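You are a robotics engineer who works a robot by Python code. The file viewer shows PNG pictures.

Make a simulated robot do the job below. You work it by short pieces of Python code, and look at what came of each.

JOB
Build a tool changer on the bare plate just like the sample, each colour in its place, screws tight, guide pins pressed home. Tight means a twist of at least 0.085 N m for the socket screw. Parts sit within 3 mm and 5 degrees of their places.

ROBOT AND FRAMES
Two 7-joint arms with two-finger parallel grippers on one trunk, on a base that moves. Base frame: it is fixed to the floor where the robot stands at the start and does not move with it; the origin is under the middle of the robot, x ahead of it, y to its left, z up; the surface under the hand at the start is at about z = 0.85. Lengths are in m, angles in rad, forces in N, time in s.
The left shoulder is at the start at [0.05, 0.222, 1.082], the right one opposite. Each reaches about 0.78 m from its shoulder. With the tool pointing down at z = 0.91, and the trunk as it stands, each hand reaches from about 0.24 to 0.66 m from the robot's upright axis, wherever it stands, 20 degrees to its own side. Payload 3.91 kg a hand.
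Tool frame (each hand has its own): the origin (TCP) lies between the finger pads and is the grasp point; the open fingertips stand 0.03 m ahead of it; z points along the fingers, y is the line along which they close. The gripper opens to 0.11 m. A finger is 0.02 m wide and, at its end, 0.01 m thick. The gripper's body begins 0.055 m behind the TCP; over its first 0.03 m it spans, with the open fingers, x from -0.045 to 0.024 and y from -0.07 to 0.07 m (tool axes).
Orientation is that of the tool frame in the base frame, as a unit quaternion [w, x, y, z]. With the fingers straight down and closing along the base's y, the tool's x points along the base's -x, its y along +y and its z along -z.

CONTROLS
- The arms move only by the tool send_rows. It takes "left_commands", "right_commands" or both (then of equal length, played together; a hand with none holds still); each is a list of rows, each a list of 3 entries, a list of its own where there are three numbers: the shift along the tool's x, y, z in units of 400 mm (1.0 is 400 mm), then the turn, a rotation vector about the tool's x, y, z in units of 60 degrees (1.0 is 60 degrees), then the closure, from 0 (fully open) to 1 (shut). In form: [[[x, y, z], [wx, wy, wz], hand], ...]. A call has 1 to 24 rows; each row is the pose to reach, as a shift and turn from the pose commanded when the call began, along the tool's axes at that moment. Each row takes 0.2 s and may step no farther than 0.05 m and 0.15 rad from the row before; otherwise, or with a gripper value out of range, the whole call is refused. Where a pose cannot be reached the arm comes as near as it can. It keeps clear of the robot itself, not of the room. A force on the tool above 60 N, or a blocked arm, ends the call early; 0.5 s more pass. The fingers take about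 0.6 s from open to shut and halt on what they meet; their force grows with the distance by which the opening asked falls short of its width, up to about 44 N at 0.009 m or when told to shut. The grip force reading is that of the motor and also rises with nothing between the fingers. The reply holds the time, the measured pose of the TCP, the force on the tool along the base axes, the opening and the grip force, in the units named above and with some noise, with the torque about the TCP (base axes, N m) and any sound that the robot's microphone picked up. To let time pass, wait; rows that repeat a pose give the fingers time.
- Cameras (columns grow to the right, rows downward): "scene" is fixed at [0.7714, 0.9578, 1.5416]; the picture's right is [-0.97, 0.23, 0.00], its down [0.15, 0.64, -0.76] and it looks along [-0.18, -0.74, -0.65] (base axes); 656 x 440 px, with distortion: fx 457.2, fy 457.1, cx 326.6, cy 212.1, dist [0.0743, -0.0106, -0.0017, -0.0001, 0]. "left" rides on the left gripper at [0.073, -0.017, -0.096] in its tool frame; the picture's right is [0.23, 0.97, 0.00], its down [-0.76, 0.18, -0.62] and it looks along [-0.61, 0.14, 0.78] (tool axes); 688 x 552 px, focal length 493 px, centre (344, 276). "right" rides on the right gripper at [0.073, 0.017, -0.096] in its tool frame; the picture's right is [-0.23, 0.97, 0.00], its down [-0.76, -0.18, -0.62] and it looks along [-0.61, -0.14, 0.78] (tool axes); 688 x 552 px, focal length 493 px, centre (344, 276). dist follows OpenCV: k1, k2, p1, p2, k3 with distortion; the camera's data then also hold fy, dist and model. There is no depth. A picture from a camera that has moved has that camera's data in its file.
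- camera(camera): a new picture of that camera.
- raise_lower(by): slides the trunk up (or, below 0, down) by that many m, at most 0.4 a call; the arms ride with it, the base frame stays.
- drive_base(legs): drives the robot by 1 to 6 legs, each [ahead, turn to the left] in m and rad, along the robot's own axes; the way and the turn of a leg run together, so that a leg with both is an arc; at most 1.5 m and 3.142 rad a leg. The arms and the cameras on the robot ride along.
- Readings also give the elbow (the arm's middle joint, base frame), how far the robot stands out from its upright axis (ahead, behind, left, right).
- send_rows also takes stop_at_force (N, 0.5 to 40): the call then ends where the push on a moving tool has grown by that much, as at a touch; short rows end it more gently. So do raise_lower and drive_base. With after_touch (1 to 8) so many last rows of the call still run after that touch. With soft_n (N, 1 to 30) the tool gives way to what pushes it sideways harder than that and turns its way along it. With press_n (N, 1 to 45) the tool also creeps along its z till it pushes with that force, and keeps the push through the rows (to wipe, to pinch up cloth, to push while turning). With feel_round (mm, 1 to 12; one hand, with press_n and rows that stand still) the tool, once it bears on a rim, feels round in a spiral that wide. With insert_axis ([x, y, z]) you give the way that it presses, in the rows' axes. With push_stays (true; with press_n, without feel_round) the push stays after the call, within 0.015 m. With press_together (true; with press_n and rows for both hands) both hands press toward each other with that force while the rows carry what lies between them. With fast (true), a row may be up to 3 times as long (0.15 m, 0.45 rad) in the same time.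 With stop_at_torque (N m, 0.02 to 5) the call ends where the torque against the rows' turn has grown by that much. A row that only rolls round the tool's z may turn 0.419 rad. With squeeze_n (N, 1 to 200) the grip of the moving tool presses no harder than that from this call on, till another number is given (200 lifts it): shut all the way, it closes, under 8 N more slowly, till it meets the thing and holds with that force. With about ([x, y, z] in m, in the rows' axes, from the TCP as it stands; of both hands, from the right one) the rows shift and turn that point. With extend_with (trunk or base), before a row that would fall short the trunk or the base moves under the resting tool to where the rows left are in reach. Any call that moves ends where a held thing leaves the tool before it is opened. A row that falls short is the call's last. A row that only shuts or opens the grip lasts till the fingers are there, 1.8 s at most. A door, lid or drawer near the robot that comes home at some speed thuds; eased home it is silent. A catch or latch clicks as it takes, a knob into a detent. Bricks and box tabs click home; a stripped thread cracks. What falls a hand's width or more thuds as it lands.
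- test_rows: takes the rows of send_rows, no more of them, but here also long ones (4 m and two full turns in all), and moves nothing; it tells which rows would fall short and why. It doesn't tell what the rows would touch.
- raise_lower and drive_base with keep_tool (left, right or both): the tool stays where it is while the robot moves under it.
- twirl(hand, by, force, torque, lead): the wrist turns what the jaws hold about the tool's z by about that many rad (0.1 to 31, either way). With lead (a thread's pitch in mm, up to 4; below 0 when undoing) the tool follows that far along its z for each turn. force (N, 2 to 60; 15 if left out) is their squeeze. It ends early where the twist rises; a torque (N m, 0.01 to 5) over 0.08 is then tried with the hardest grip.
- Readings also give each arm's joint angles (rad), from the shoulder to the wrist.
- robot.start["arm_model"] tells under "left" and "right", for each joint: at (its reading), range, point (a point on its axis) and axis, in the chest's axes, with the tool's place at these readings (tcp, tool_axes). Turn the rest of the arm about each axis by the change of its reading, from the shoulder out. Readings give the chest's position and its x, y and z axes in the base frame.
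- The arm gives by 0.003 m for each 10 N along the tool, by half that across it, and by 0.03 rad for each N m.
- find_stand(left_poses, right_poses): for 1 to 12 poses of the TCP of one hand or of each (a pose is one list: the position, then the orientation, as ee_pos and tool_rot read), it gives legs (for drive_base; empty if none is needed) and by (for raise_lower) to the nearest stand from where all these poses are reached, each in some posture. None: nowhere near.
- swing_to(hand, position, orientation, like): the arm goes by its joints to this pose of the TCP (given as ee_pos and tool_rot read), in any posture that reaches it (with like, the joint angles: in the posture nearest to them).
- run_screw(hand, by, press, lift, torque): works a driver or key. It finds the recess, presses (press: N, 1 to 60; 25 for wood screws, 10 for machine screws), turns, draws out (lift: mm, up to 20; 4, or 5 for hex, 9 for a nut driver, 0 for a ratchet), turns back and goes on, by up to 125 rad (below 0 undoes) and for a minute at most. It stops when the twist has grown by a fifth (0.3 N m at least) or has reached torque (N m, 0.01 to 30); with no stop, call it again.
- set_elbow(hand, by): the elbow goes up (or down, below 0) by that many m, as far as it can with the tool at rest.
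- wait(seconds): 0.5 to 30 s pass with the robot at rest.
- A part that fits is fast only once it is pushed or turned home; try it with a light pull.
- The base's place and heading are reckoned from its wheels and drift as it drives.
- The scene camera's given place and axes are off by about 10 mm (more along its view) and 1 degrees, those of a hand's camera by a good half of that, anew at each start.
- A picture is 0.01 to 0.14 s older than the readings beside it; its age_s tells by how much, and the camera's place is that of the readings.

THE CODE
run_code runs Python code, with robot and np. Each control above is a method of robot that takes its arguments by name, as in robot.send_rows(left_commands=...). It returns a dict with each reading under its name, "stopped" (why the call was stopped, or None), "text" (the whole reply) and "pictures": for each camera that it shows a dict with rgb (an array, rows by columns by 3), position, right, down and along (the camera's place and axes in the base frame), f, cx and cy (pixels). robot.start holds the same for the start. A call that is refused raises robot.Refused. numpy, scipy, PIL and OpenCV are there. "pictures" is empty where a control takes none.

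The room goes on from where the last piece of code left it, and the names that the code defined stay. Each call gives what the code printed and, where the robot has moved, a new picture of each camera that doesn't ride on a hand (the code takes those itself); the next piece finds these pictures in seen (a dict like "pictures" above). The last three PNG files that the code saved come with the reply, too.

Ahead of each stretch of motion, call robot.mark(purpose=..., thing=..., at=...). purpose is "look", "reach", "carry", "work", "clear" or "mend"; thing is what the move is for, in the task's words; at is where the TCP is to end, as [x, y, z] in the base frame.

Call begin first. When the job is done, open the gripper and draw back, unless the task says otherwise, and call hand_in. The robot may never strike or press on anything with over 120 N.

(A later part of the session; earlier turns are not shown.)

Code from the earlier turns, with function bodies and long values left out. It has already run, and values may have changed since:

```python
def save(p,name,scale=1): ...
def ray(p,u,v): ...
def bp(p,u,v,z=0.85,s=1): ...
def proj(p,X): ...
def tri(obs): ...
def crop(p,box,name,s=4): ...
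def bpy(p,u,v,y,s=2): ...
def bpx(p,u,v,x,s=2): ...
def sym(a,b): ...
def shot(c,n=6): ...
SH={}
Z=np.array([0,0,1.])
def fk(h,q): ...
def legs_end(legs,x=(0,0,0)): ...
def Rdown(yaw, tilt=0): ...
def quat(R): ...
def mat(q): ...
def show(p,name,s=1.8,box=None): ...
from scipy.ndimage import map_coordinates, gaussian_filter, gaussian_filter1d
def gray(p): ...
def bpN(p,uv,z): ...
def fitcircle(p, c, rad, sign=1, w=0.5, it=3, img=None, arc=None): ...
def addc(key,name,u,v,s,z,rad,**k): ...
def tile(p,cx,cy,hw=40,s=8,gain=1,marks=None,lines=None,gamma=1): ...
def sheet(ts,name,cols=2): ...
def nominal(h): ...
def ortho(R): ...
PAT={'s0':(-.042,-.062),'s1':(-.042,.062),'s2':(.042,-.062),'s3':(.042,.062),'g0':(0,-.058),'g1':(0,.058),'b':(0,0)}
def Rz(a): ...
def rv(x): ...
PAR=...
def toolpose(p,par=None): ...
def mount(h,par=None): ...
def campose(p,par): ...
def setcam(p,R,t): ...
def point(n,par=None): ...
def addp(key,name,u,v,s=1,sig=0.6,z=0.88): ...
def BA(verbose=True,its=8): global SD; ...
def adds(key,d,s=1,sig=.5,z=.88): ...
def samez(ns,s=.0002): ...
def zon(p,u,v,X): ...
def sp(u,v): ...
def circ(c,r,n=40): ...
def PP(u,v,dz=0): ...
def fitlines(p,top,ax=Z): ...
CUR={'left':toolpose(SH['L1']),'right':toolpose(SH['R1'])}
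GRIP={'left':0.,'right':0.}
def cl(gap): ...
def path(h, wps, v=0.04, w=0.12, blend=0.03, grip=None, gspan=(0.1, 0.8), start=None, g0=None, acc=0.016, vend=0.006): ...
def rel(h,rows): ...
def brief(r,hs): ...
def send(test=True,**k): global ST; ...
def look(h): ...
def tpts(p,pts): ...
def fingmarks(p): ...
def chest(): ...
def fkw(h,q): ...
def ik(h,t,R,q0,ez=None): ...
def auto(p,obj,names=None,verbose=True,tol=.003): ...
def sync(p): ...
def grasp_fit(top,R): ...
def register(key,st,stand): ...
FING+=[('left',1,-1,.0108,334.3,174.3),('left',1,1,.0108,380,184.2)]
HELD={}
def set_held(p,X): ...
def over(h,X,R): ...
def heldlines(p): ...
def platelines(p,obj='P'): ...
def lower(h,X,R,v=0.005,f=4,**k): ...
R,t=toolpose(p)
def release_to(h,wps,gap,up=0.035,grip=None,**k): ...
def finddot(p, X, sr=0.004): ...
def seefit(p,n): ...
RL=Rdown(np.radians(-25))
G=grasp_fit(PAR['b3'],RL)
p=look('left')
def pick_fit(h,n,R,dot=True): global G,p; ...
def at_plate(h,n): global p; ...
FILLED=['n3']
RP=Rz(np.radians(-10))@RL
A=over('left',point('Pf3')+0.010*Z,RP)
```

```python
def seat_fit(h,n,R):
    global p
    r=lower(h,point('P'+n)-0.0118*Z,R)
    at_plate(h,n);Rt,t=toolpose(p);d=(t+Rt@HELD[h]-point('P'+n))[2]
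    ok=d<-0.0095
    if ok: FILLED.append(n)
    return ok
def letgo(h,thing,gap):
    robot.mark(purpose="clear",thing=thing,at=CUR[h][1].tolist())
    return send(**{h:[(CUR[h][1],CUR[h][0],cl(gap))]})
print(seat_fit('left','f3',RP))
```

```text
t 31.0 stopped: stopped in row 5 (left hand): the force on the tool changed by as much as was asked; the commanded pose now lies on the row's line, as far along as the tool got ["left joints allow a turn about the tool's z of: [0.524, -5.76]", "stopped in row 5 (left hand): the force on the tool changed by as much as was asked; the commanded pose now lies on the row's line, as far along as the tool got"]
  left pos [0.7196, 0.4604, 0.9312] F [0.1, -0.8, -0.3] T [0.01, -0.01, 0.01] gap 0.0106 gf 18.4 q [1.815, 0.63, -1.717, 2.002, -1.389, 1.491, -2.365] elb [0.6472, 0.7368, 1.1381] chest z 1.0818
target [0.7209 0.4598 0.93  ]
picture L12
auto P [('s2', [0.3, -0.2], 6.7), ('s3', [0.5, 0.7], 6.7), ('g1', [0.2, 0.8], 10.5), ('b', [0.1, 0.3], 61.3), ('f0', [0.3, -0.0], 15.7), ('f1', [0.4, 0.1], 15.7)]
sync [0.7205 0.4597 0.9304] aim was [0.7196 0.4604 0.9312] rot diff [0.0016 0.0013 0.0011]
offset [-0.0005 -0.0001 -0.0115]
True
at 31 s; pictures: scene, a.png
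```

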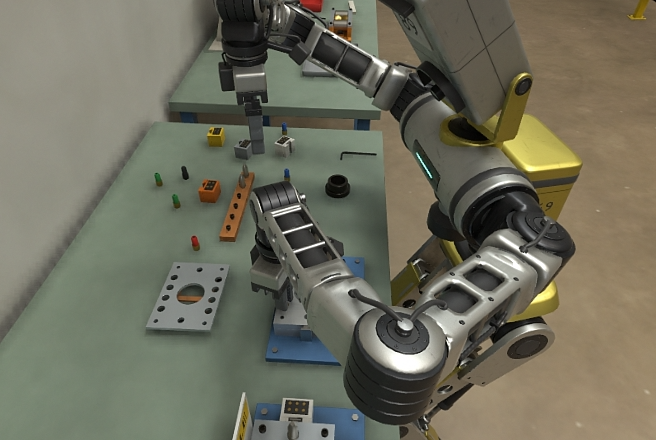

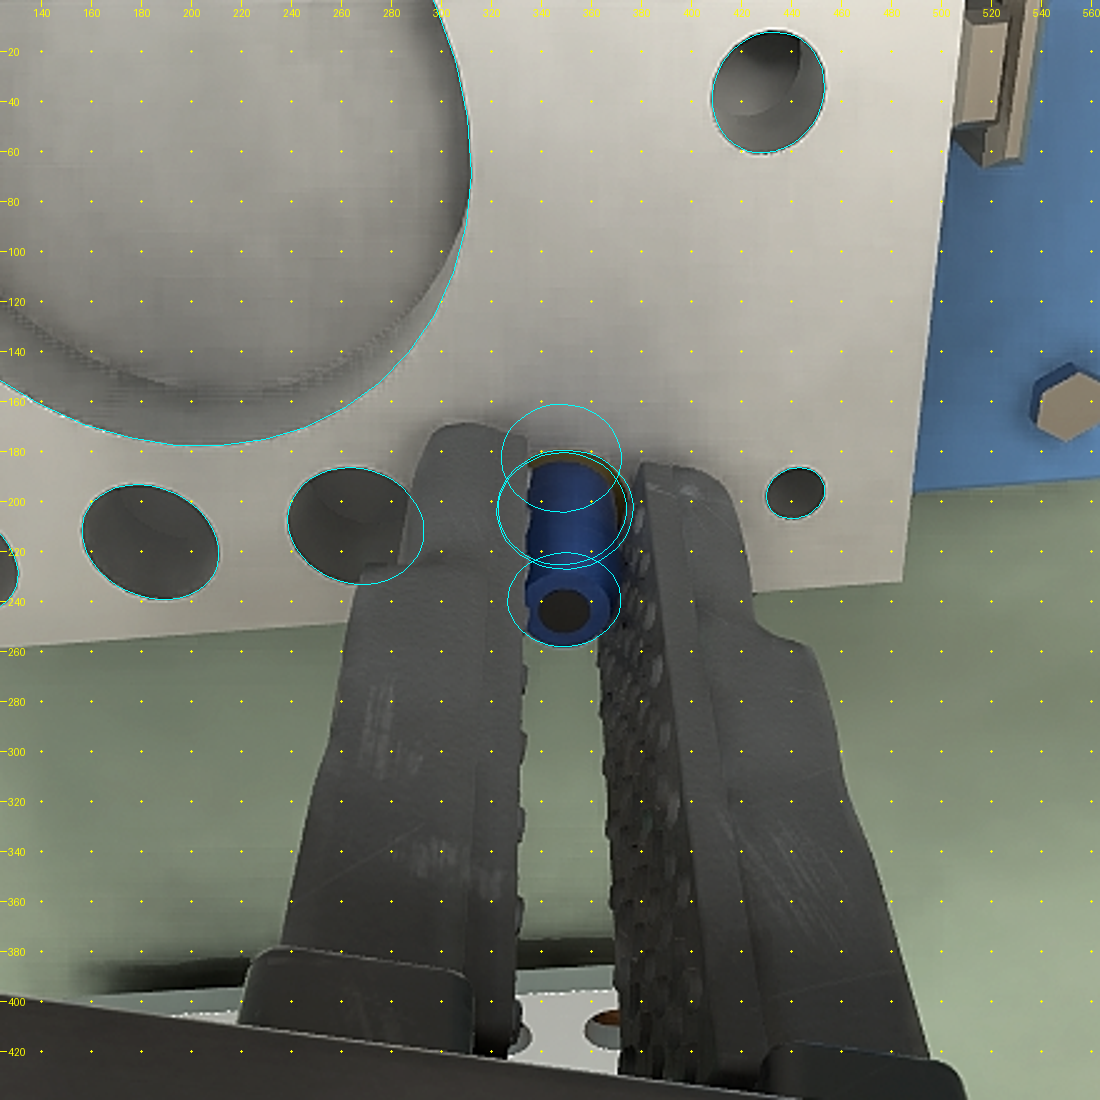

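```python
_send=send
def send(test=True,**k):
    keep={h:k[h][-1][1] for h in ('left','right') if h in k and all(np.allclose(x[1],k[h][-1][1],atol=1e-6) for x in k[h]) and 'soft_n' not in k}
    r=_send(test,**k)
    for h,R in keep.items(): CUR[h]=(R,CUR[h][1])
    return r
def brief(r,hs):
    print('t',r.get('time'),[l for l in r['text'].split('\n') if not l.startswith(('left_','right_','time','trunk travel','robot x','stands out','chest','left joints allow','right joints allow'))])
    for h in hs: print(' ',h,'pos',r[h+'_ee_pos'],'F',r[h+'_ft_force'],'T',r[h+'_wrist_torque'],'gap',r[h+'_finger_gap'],'gf',r[h+'_gripper_force'],'q',r[h+'_joint angles'],'elbz',r[h+'_elbow'][2],'chest z',r['chest position'][2])
CUR['left']=(RP,CUR['left'][1])
letgo('left','blue fitting',.03)
RR=Rdown(np.radians(10));CUR['right']=toolpose(SH['R1'])
G=grasp_fit(PAR['b1'],RR)
PARK=np.array([0.70,0.73,1.10])
robot.mark(purpose="reach",thing="blue fitting",at=G.tolist())
send(left=path('left',[(CUR['left'][1]+.11*Z,RP),(np.array([.70,.56,1.09]),Rdown(-.35)),(PARK,Rdown(np.radians(10)))],blend=.06,grip=cl(.075),gspan=(.4,.9)),
     right=path('right',[(G+.09*Z,RR),(G+.028*Z,RR)],grip=cl(.03),blend=.04))
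pl=look('left');show(pl,'b.png',1.6)
p=look('right');seefit(p,'b1');BA(False);sync(p)
sheet([tile(p,344,220,90,6,lines=fitlines(p,PAR['b1']),marks=fingmarks(p),gain=1.3)],'a.png',1);print(fingmarks(p))
```

```text
t 31.6 []
  left pos [0.7196, 0.4604, 0.9312] F [-0.1, -0.4, -0.9] T [0.0, 0.03, 0.0] gap 0.0301 gf 0.1 q [1.815, 0.63, -1.717, 2.002, -1.389, 1.491, -2.365] elbz 1.1381 chest z 1.0818
t 34.5 []
  left pos [0.7006, 0.7304, 1.1001] F [0.2, -0.3, -0.2] T [-0.04, -0.06, 0.0] gap 0.0751 gf 0.0 q [2.459, 1.269, -1.902, 1.805, -1.189, 2.012, -2.356] elbz 1.1604 chest z 1.0814
  right pos [0.6504, 0.051, 0.9267] F [-0.8, -0.2, 0.0] T [0.06, 0.0, -0.03] gap 0.0297 gf 0.1 q [1.803, 1.393, -1.677, 2.262, -1.464, 1.635, -2.477] elbz 1.0934 chest z 1.0814
picture L13
picture R14
dot 62 [-0.  -0.7  0. ] d 5.09 res 0.03
sync [0.6503 0.0517 0.9269] aim was [0.6489 0.0518 0.9269] rot diff [ 0.0011 -0.003  -0.0046]
[[277.296  217.2163]
 [296.1101 268.0282]
 [379.7543 196.3444]
 [391.3469 250.2409]]
at 34 s; pictures: scene, b.png, a.png
```

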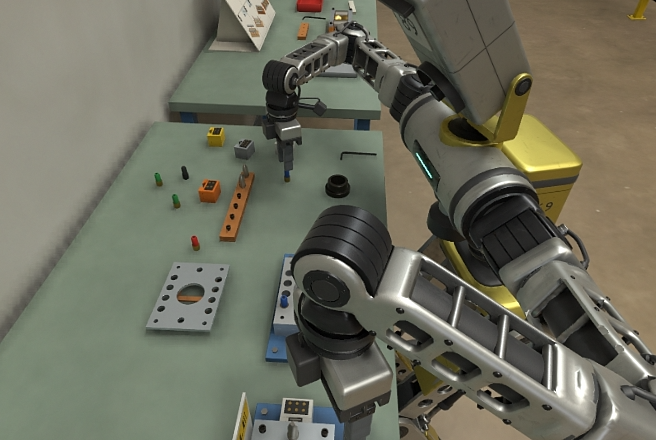

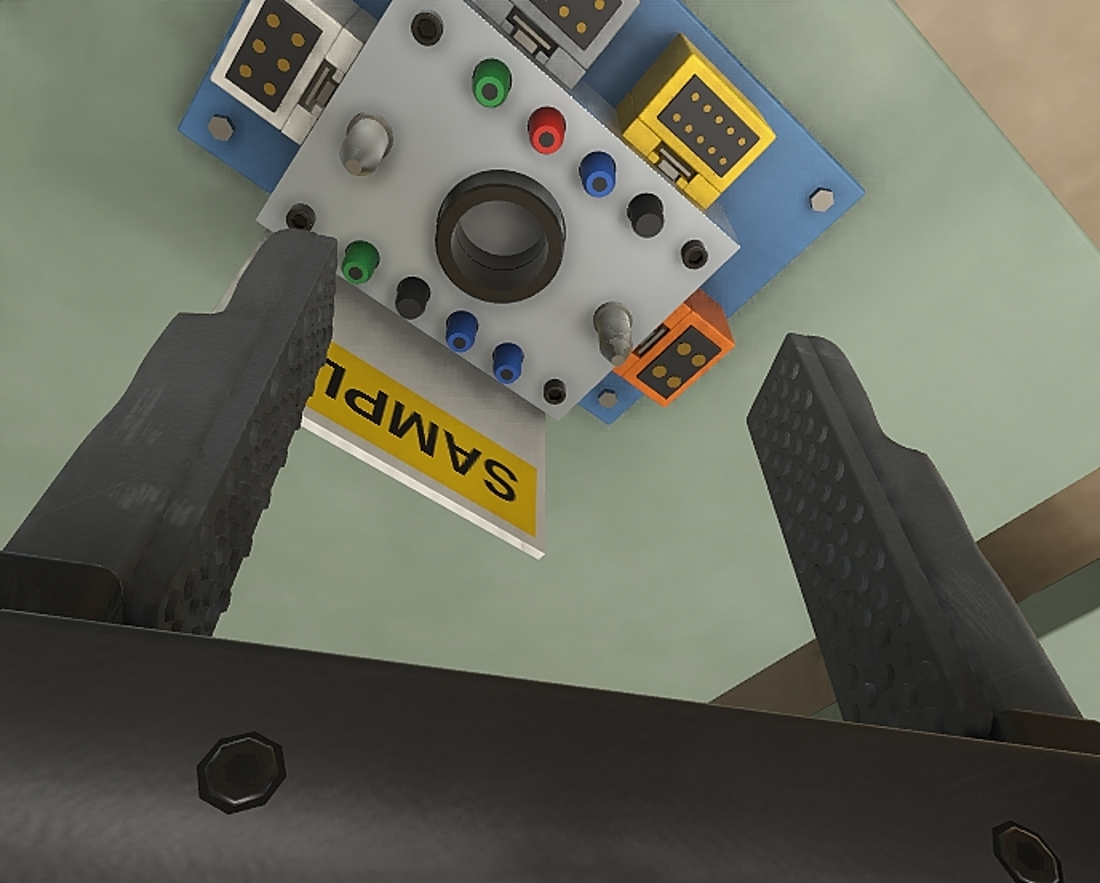

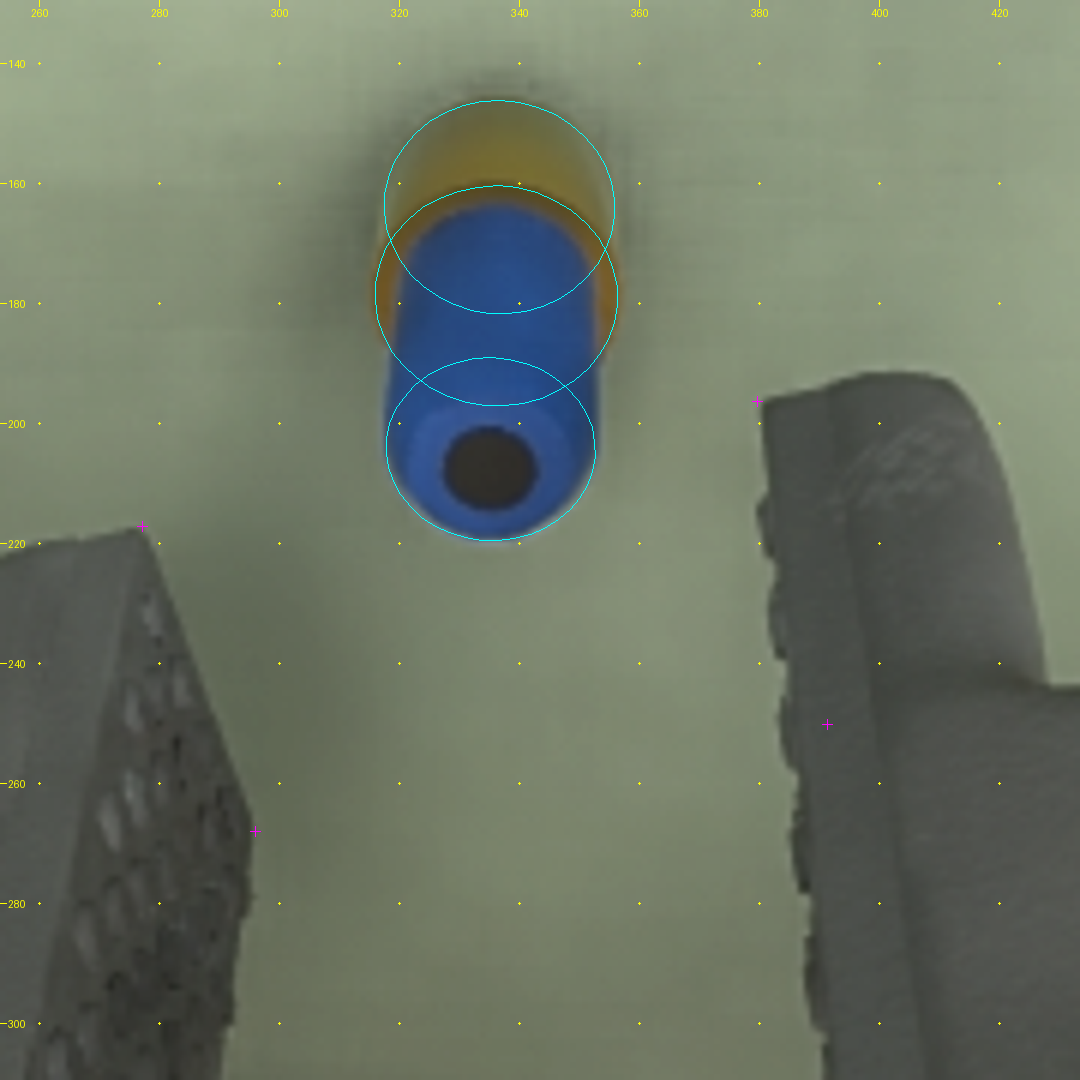

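```python
FING+=[('right',1,-1,.0297,277,216.8),('right',1,1,.0297,380.1,195.8),('right',-1,-1,.0297,296,267.5)]
def carry_fit(h,thing,n,R,head=60):
    global RP
    yaw=np.arctan2(-R[0,1],R[1,1]);RP=Rz(np.radians(head)-yaw)@R
    A=over(h,point('P'+n)+0.010*Z,RP)
    robot.mark(purpose="carry",thing=thing,at=(A-0.022*Z).tolist())
    send(**{h:path(h,[(CUR[h][1]+[0,0,.085],R),(A+[0,0,.035],RP),(A,RP)],blend=.05,v=.045)})
    return at_plate(h,n)
pick_fit('right','b1',RR)
carry_fit('right','blue fitting','f2',RR)
BA()
```

```text
t 36.8 []
  right pos [0.6481, 0.0503, 0.9001] F [-0.4, -0.9, -0.2] T [0.01, 0.05, 0.0] gap 0.011 gf 19.6 q [1.733, 1.401, -1.714, 2.276, -1.541, 1.566, -2.482] elbz 1.0876 chest z 1.0814
picture R15
auto C []
dot 25 [ 0.4 -0.5  0. ] d 5.27 res 0.03
held point in tool [-0.0011 -0.      0.0488]
t 40.1 []
  right pos [0.7134, 0.4359, 0.9523] F [-0.4, 0.2, -0.1] T [0.0, 0.0, 0.0] gap 0.011 gf 18.6 q [1.785, 0.009, -1.599, 1.548, -1.353, 1.548, -2.69] elbz 1.1445 chest z 1.0817
picture R16
auto P [('s1', [0.5, -1.4], 6.4), ('g1', [0.2, -1.1], 10.2), ('b', [0.5, -0.8], 60.2), ('f0', [0.3, -0.3], 15.4), ('f1', [0.2, -0.5], 15.4), ('n2', [0.8, -1.1], 15.4)]
sync [0.7133 0.4361 0.9529] aim was [0.7138 0.4357 0.9535] rot diff [ 0.0003  0.0014 -0.0029]
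offset [-0.0006  0.0005  0.0095]
res {'L9': 0.21, 'L10': 0.25, 'L11': 0.3, 'L12': 0.12, 'R14': 0.06, 'R16': 0.28} fing 0.5 bad []
mleft [-3.8 -0.6  9.2 -3.2 -2.2  3.5] +- [0.2 0.2 0.6 0.9 1.1 1.1]
mright [ 7.9  5.3 -1.2  3.8 10.2  3.4] +- [0.3 0.3 0.7 1.6 1.6 1.2]
fing [ 9.8 30.7  0.8] +- [0.1 0.6 0.1]
P [ 670.8  437.4  894.6 -295.3] +- [0.3 0.2 0.6 1.1]
at 40 s; pictures: scene, a.png
```

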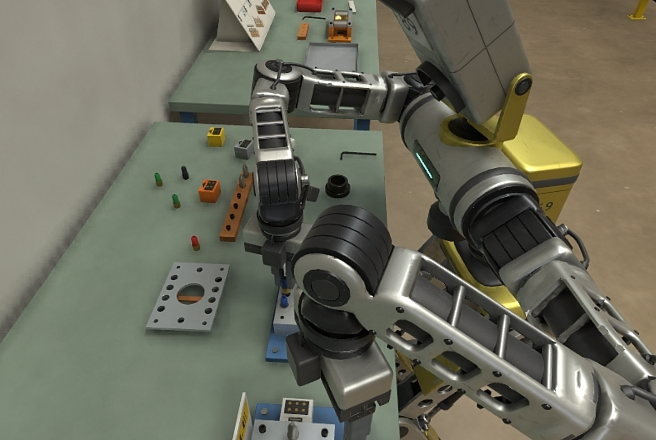

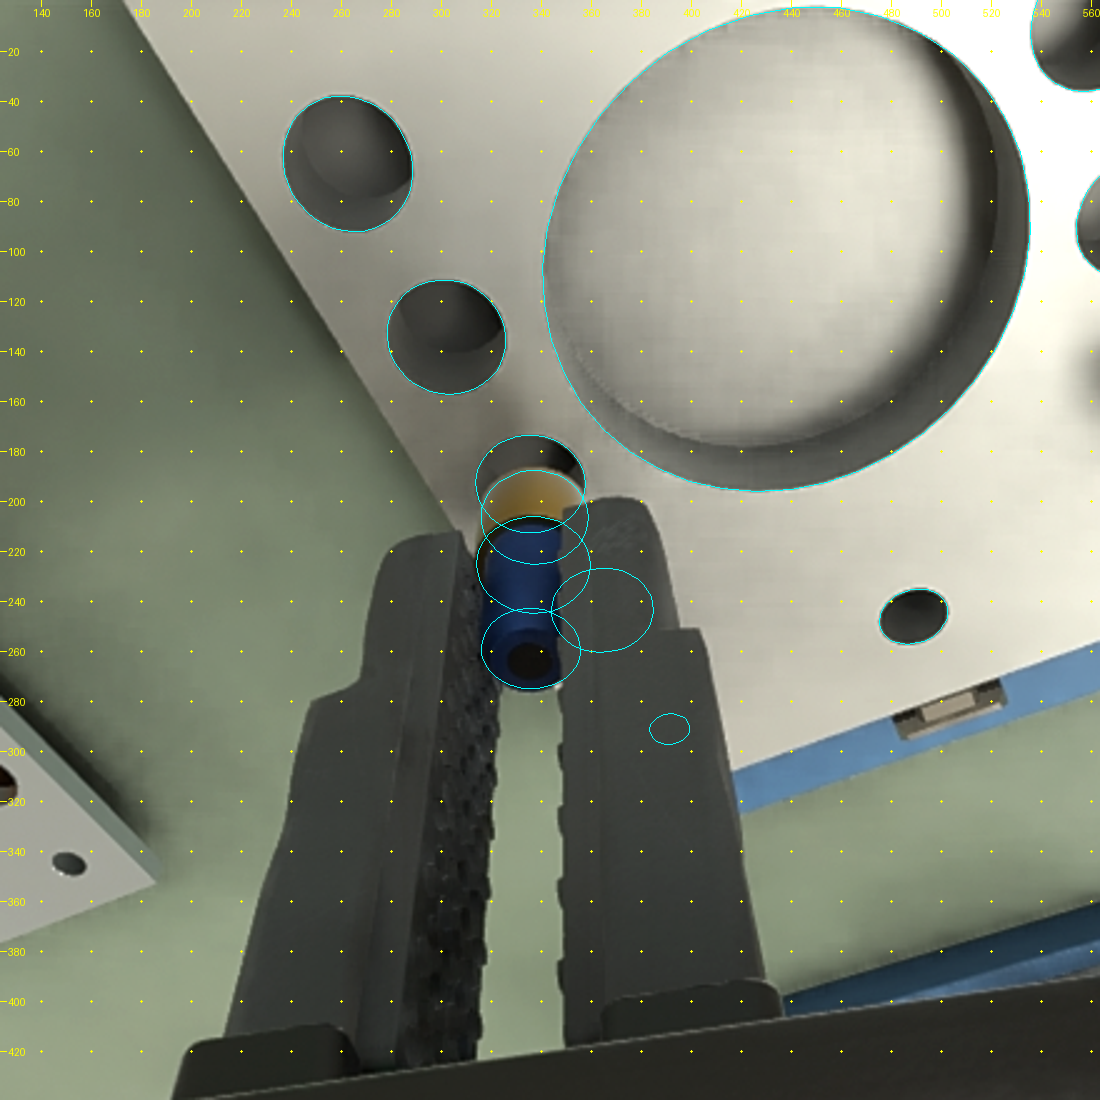

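```python
def reach_fit(h,thing,n,head,tilt=0,dot=True):
    global RR,p
    RR=Rdown(np.radians(head),np.radians(tilt));G=grasp_fit(PAR[n],RR)
    robot.mark(purpose="reach",thing=thing,at=G.tolist())
    send(**{h:path(h,[(CUR[h][1]+.06*Z,CUR[h][0]),(G+.07*Z,RR),(G+.028*Z,RR)],blend=.04,v=.045)})
    p=look(h);auto(p,'C',verbose=False)
    try:
        if dot: seefit(p,n);BA(False);sync(p)
    finally: sheet([tile(p,344,220,220,2.5,lines=fitlines(p,PAR[n]),gain=1.2)],'b.png',1)
if seat_fit('right','f2',RP):
    letgo('right','blue fitting',.03)
    reach_fit('right','blue fitting','b2',-20)
```

```text
t 41.5 []
  right pos [0.7136, 0.4346, 0.9321] F [0.6, 0.5, 0.2] T [0.0, -0.02, 0.01] gap 0.011 gf 19.3 q [1.752, 0.012, -1.628, 1.56, -1.388, 1.515, -2.684] elbz 1.1342 chest z 1.0816
target [0.7139 0.4357 0.9316]
picture R17
auto P [('s1', [-0.4, -0.6], 6.4), ('g1', [-0.4, -0.5], 10.2), ('b', [-0.5, -0.5], 60.6), ('f0', [-0.5, -0.5], 15.5), ('f1', [-0.5, -0.5], 15.5), ('n2', [-0.4, -0.6], 15.5)]
sync [0.7141 0.4353 0.9322] aim was [0.7139 0.4357 0.9316] rot diff [ 0.0008  0.0026 -0.003 ]
offset [ 0.0001 -0.0002 -0.0112]
t 42.1 []
  right pos [0.7135, 0.4346, 0.9319] F [0.3, 0.2, 0.7] T [0.02, -0.04, 0.01] gap 0.0298 gf 0.0 q [1.751, 0.012, -1.628, 1.56, -1.388, 1.515, -2.684] elbz 1.1342 chest z 1.0816
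t 46.3 []
  right pos [0.62, -0.166, 0.9276] F [-0.4, 0.2, -0.5] T [0.02, -0.02, 0.01] gap 0.0298 gf 0.0 q [1.854, 1.765, -1.688, 1.817, -1.583, 1.738, -2.777] elbz 1.0689 chest z 1.0817
picture R18
dot 70 [ 0.3 -0.5  0. ] d 5.11 res 0.03
sync [ 0.6201 -0.1657  0.9269] aim was [ 0.6196 -0.1647  0.9268] rot diff [ 0.0018 -0.0026  0.0019]
at 46 s; pictures: scene, a.png, b.png
```

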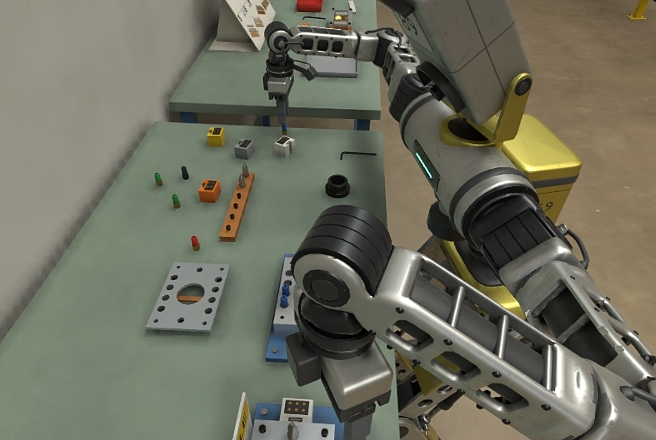

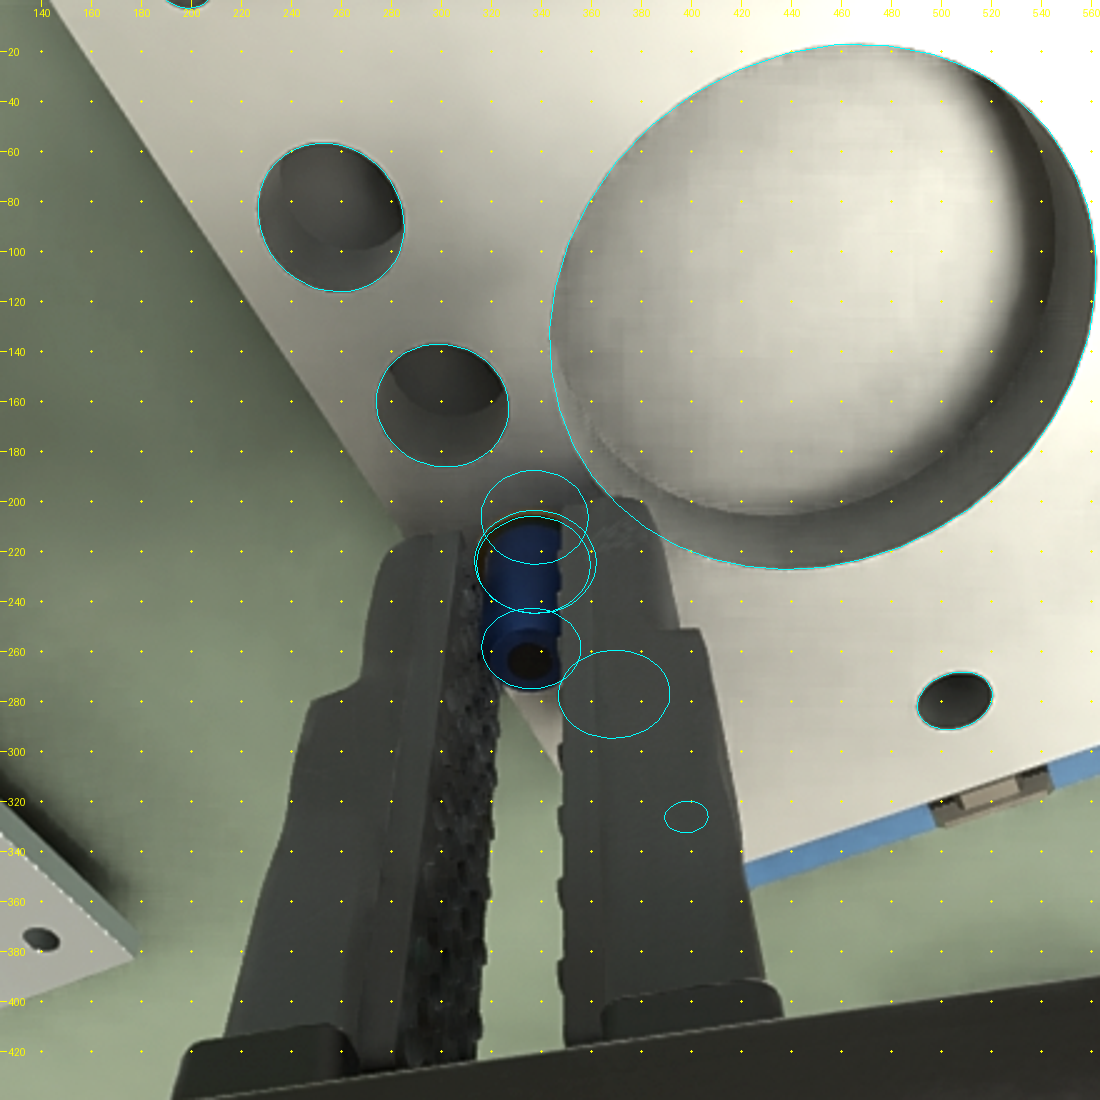

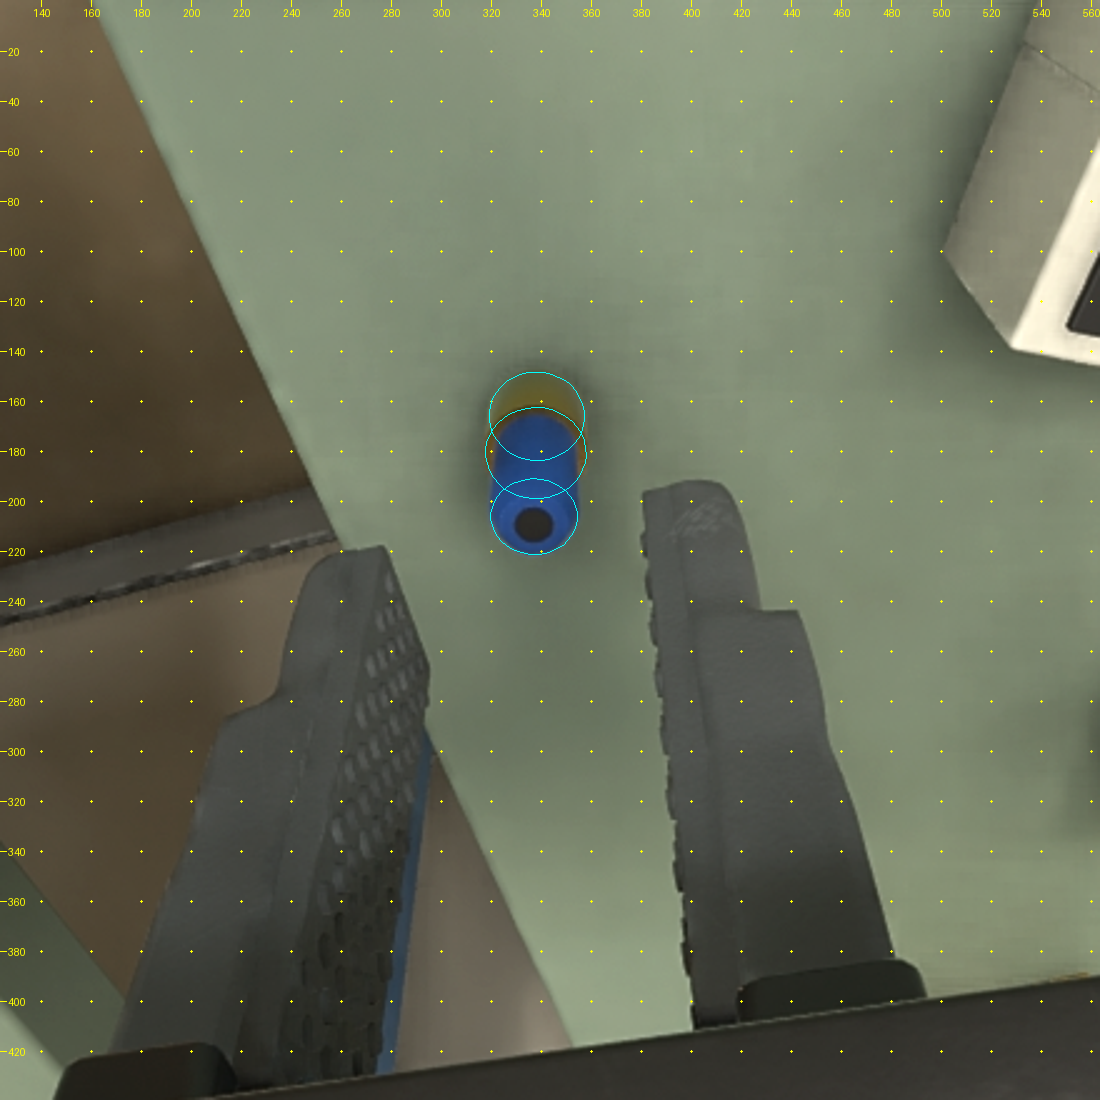

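```python
def carry_fit(h,thing,n,R,head=60,via=None):
    global RP
    yaw=np.arctan2(-R[0,1],R[1,1]);RP=Rz(np.radians(head)-yaw)@R
    A=over(h,point('P'+n)+0.010*Z,RP)
    robot.mark(purpose="carry",thing=thing,at=(A-0.022*Z).tolist())
    mid=[] if via is None else [(np.array(via),Rz((np.radians(head)-yaw)/2)@R)]
    send(**{h:path(h,[(CUR[h][1]+[0,0,.085],R)]+mid+[(A+[0,0,.035],RP),(A,RP)],blend=.05,v=.047)})
    return at_plate(h,n)
pick_fit('right','b2',RR)
got=carry_fit('right','blue fitting','n2',RR,via=(0.69,0.14,0.99))
if len(got)>=4: print(seat_fit('right','n2',RP))
```

```text
t 48.5 []
  right pos [0.6198, -0.1642, 0.8989] F [0.1, 0.1, 0.1] T [0.01, 0.0, 0.01] gap 0.0107 gf 19.2 q [1.805, 1.777, -1.735, 1.831, -1.6, 1.642, -2.773] elbz 1.071 chest z 1.0816
picture R19
auto C []
dot 28 [-0.2  0.8  0. ] d 5.19 res 0.03
held point in tool [-0.0003 -0.0001  0.0484]
t 52.8 []
  right pos [0.633, 0.4619, 0.9531] F [-0.7, 0.1, -0.2] T [-0.02, -0.03, -0.01] gap 0.0107 gf 18.8 q [1.827, -0.08, -1.576, 1.728, -1.323, 1.51, -2.423] elbz 1.157 chest z 1.0818
picture R20
auto P [('s3', [0.9, -0.1], 6.4), ('g0', [0.6, -0.4], 10.4), ('b', [0.6, -0.2], 61.0), ('n0', [0.6, -0.5], 15.6), ('f0', [0.7, -0.3], 15.5), ('n1', [0.6, -0.5], 15.6), ('f1', [0.8, -0.3], 15.5)]
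sync [0.6328 0.4624 0.953 ] aim was [0.6338 0.4608 0.953 ] rot diff [-0.0013 -0.0021 -0.0034]
offset [-0.001   0.0016  0.01  ]
t 54.1 []
  right pos [0.6345, 0.4598, 0.9322] F [-0.9, 1.6, 0.9] T [0.07, 0.0, -0.02] gap 0.0107 gf 18.9 q [1.792, -0.073, -1.614, 1.749, -1.365, 1.473, -2.416] elbz 1.144 chest z 1.0818
target [0.6338 0.4607 0.9312]
picture R21
auto P [('g0', [0.7, -0.2], 10.4), ('b', [0.7, -0.1], 60.9), ('n0', [0.7, -0.1], 15.6), ('f0', [0.8, -0.3], 15.5), ('n1', [0.8, -0.1], 15.6), ('f1', [0.8, -0.2], 15.5)]
sync [0.6341 0.4599 0.9321] aim was [0.6338 0.4607 0.9312] rot diff [ 0.0011  0.0005 -0.0045]
offset [ 0.0001 -0.0007 -0.011 ]
True
at 54 s; pictures: scene, a.png
```

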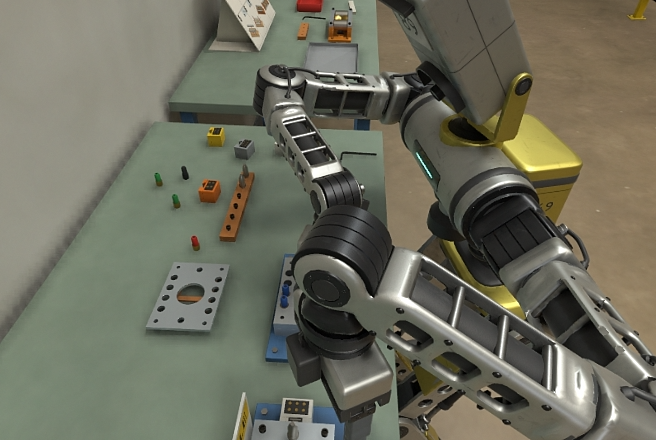

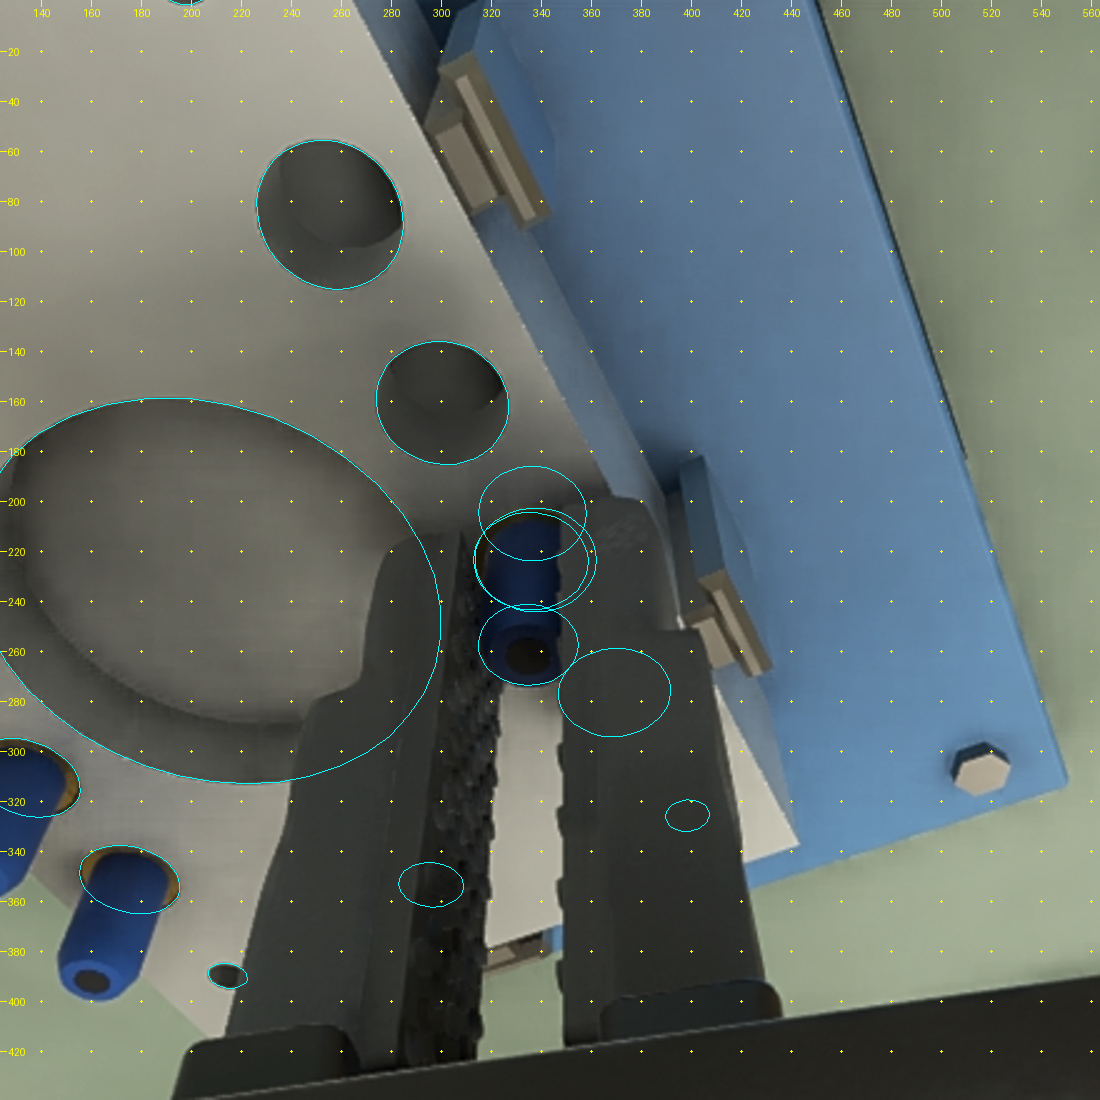

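```python
def at_plate(h,n,gain=0.75):
    global p
    p=look(h);got=auto(p,'P',[k for k in PAT if k not in FILLED and k!=n],verbose=False);print([g[0] for g in got]);BA(False);sync(p)
    CUR[h]=(CUR[h][0],p['aim'][1]+gain*(CUR[h][1]-p['aim'][1]))
    sheet([tile(p,344,220,220,2.5,lines=platelines(p)+heldlines(p),gain=1.2)],'a.png',1)
    R,t=toolpose(p);print('offset',t+R@HELD[h]-point('P'+n));return got
letgo('right','blue fitting',.03)
reach_fit('right','red fitting','red',25)
pick_fit('right','red',RR)
got=carry_fit('right','red fitting','n1',RR,head=55)
if len(got)>=4: print(seat_fit('right','n1',RP))
```

```text
t 54.8 []
  right pos [0.6338, 0.4579, 0.9313] F [1.2, 0.6, 0.8] T [-0.01, -0.01, -0.02] gap 0.0296 gf 0.0 q [1.808, -0.072, -1.63, 1.749, -1.351, 1.456, -2.419] elbz 1.1493 chest z 1.0817
t 57.8 []
  right pos [0.8711, 0.2409, 0.9272] F [-1.1, 0.7, 0.0] T [0.0, 0.04, 0.01] gap 0.0296 gf 0.1 q [1.719, 0.367, -1.7, 1.23, -1.417, 1.55, -2.761] elbz 1.1208 chest z 1.0816
picture R22
dot 83 [0.1 1.  0. ] d 5.13 res 0.03
sync [0.8716 0.2405 0.9266] aim was [0.8707 0.2404 0.9269] rot diff [-0.0025  0.0022 -0.0006]
t 60.3 []
  right pos [0.8706, 0.2413, 0.8977] F [0.4, 1.2, 0.4] T [-0.02, 0.05, -0.03] gap 0.0111 gf 18.5 q [1.67, 0.372, -1.717, 1.246, -1.449, 1.501, -2.752] elbz 1.1072 chest z 1.0816
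picture R23
auto C [('s2', [0.2, 0.4], 7.1), ('g0', [0.3, 0.4], 11.3), ('b', [0.3, 0.2], 48.9), ('f0', [0.2, 0.4], 13.2)]
dot 33 [0.1 0.2 0. ] d 5.18 res 0.03
held point in tool [-0.0008  0.0001  0.0472]
t 63.1 []
  right pos [0.6257, 0.437, 0.951] F [0.0, -0.9, -0.1] T [-0.01, -0.03, -0.04] gap 0.0111 gf 18.8 q [1.834, 0.003, -1.583, 1.845, -1.323, 1.491, -2.309] elbz 1.1605 chest z 1.0831
picture R24
['s0', 's1', 's2', 'g0', 'n0', 'f0', 'f1']
sync [0.6257 0.4365 0.9512] aim was [0.6268 0.4373 0.9519] rot diff [-0.0017 -0.0042  0.0019]
offset [-0.0009 -0.0008  0.0093]
t 64.4 []
  right pos [0.6271, 0.4369, 0.9306] F [0.7, -0.1, -0.8] T [0.01, -0.04, -0.01] gap 0.0111 gf 18.7 q [1.799, -0.003, -1.625, 1.85, -1.368, 1.459, -2.302] elbz 1.1514 chest z 1.0831
target [0.6268 0.4373 0.9301]
picture R25
['s0', 's1', 's2', 'g0', 'b', 'n0', 'f0', 'f1']
sync [0.6269 0.4374 0.9301] aim was [0.6268 0.4373 0.9301] rot diff [-0.0005 -0.003   0.0015]
offset [ 0.0001  0.0001 -0.0118]
True
at 64 s; pictures: scene, b.png, a.png
```

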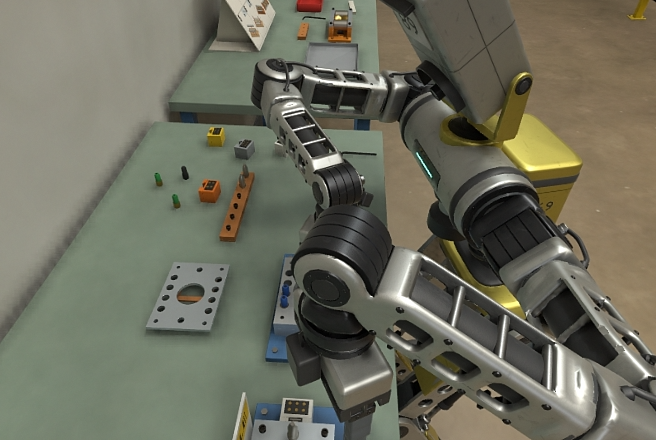

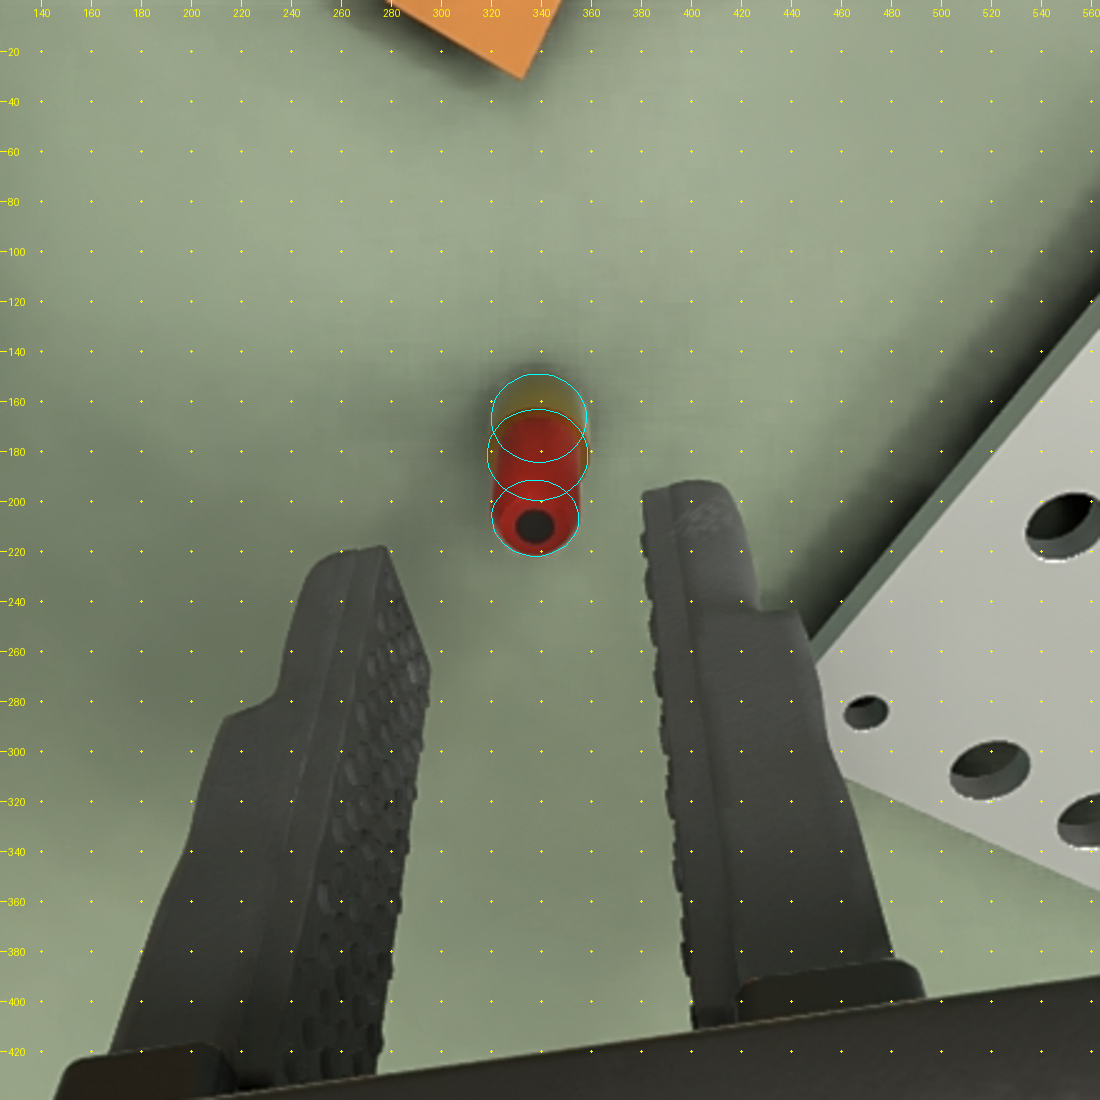

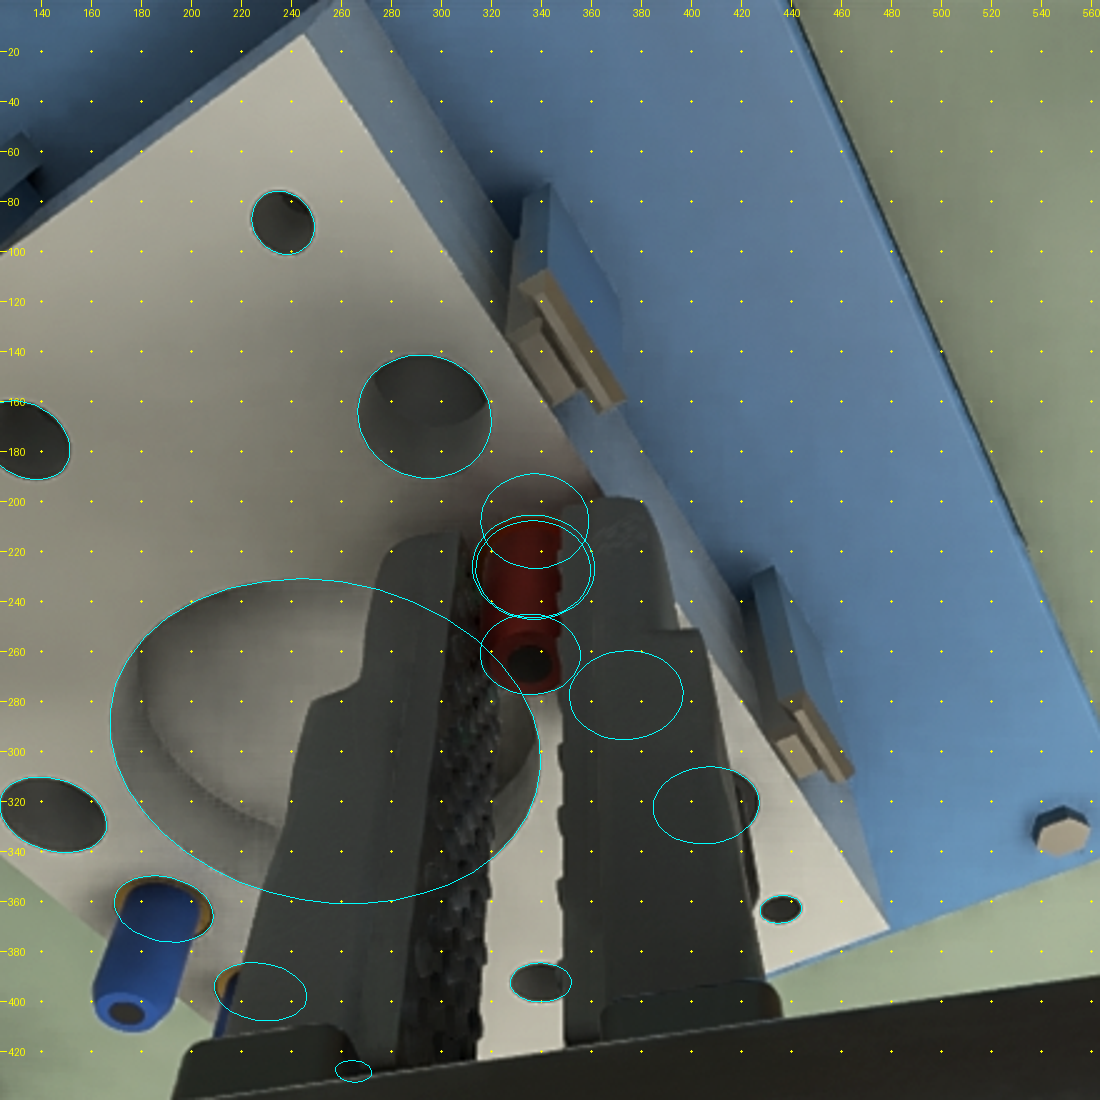

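```python
letgo('right','red fitting',.03)
reach_fit('right','black fitting','k1',-8,dot=False)
sheet([tile(p,340,195,60,8,lines=fitlines(p,PAR['k1']),gain=2)],'a.png',1)
```

```text
t 65.0 []
  right pos [0.6271, 0.4369, 0.9305] F [0.0, -0.3, -0.5] T [-0.04, -0.01, 0.03] gap 0.0297 gf 0.0 q [1.799, -0.003, -1.625, 1.85, -1.368, 1.457, -2.302] elbz 1.1514 chest z 1.0831
t 68.7 []
  right pos [0.8891, -0.011, 0.9264] F [0.3, -0.2, 0.3] T [0.02, -0.05, -0.03] gap 0.0297 gf 0.1 q [1.717, 0.749, -1.726, 1.007, -1.452, 1.581, -2.787] elbz 1.1118 chest z 1.0828
picture R26
at 69 s; pictures: scene, b.png, a.png
```

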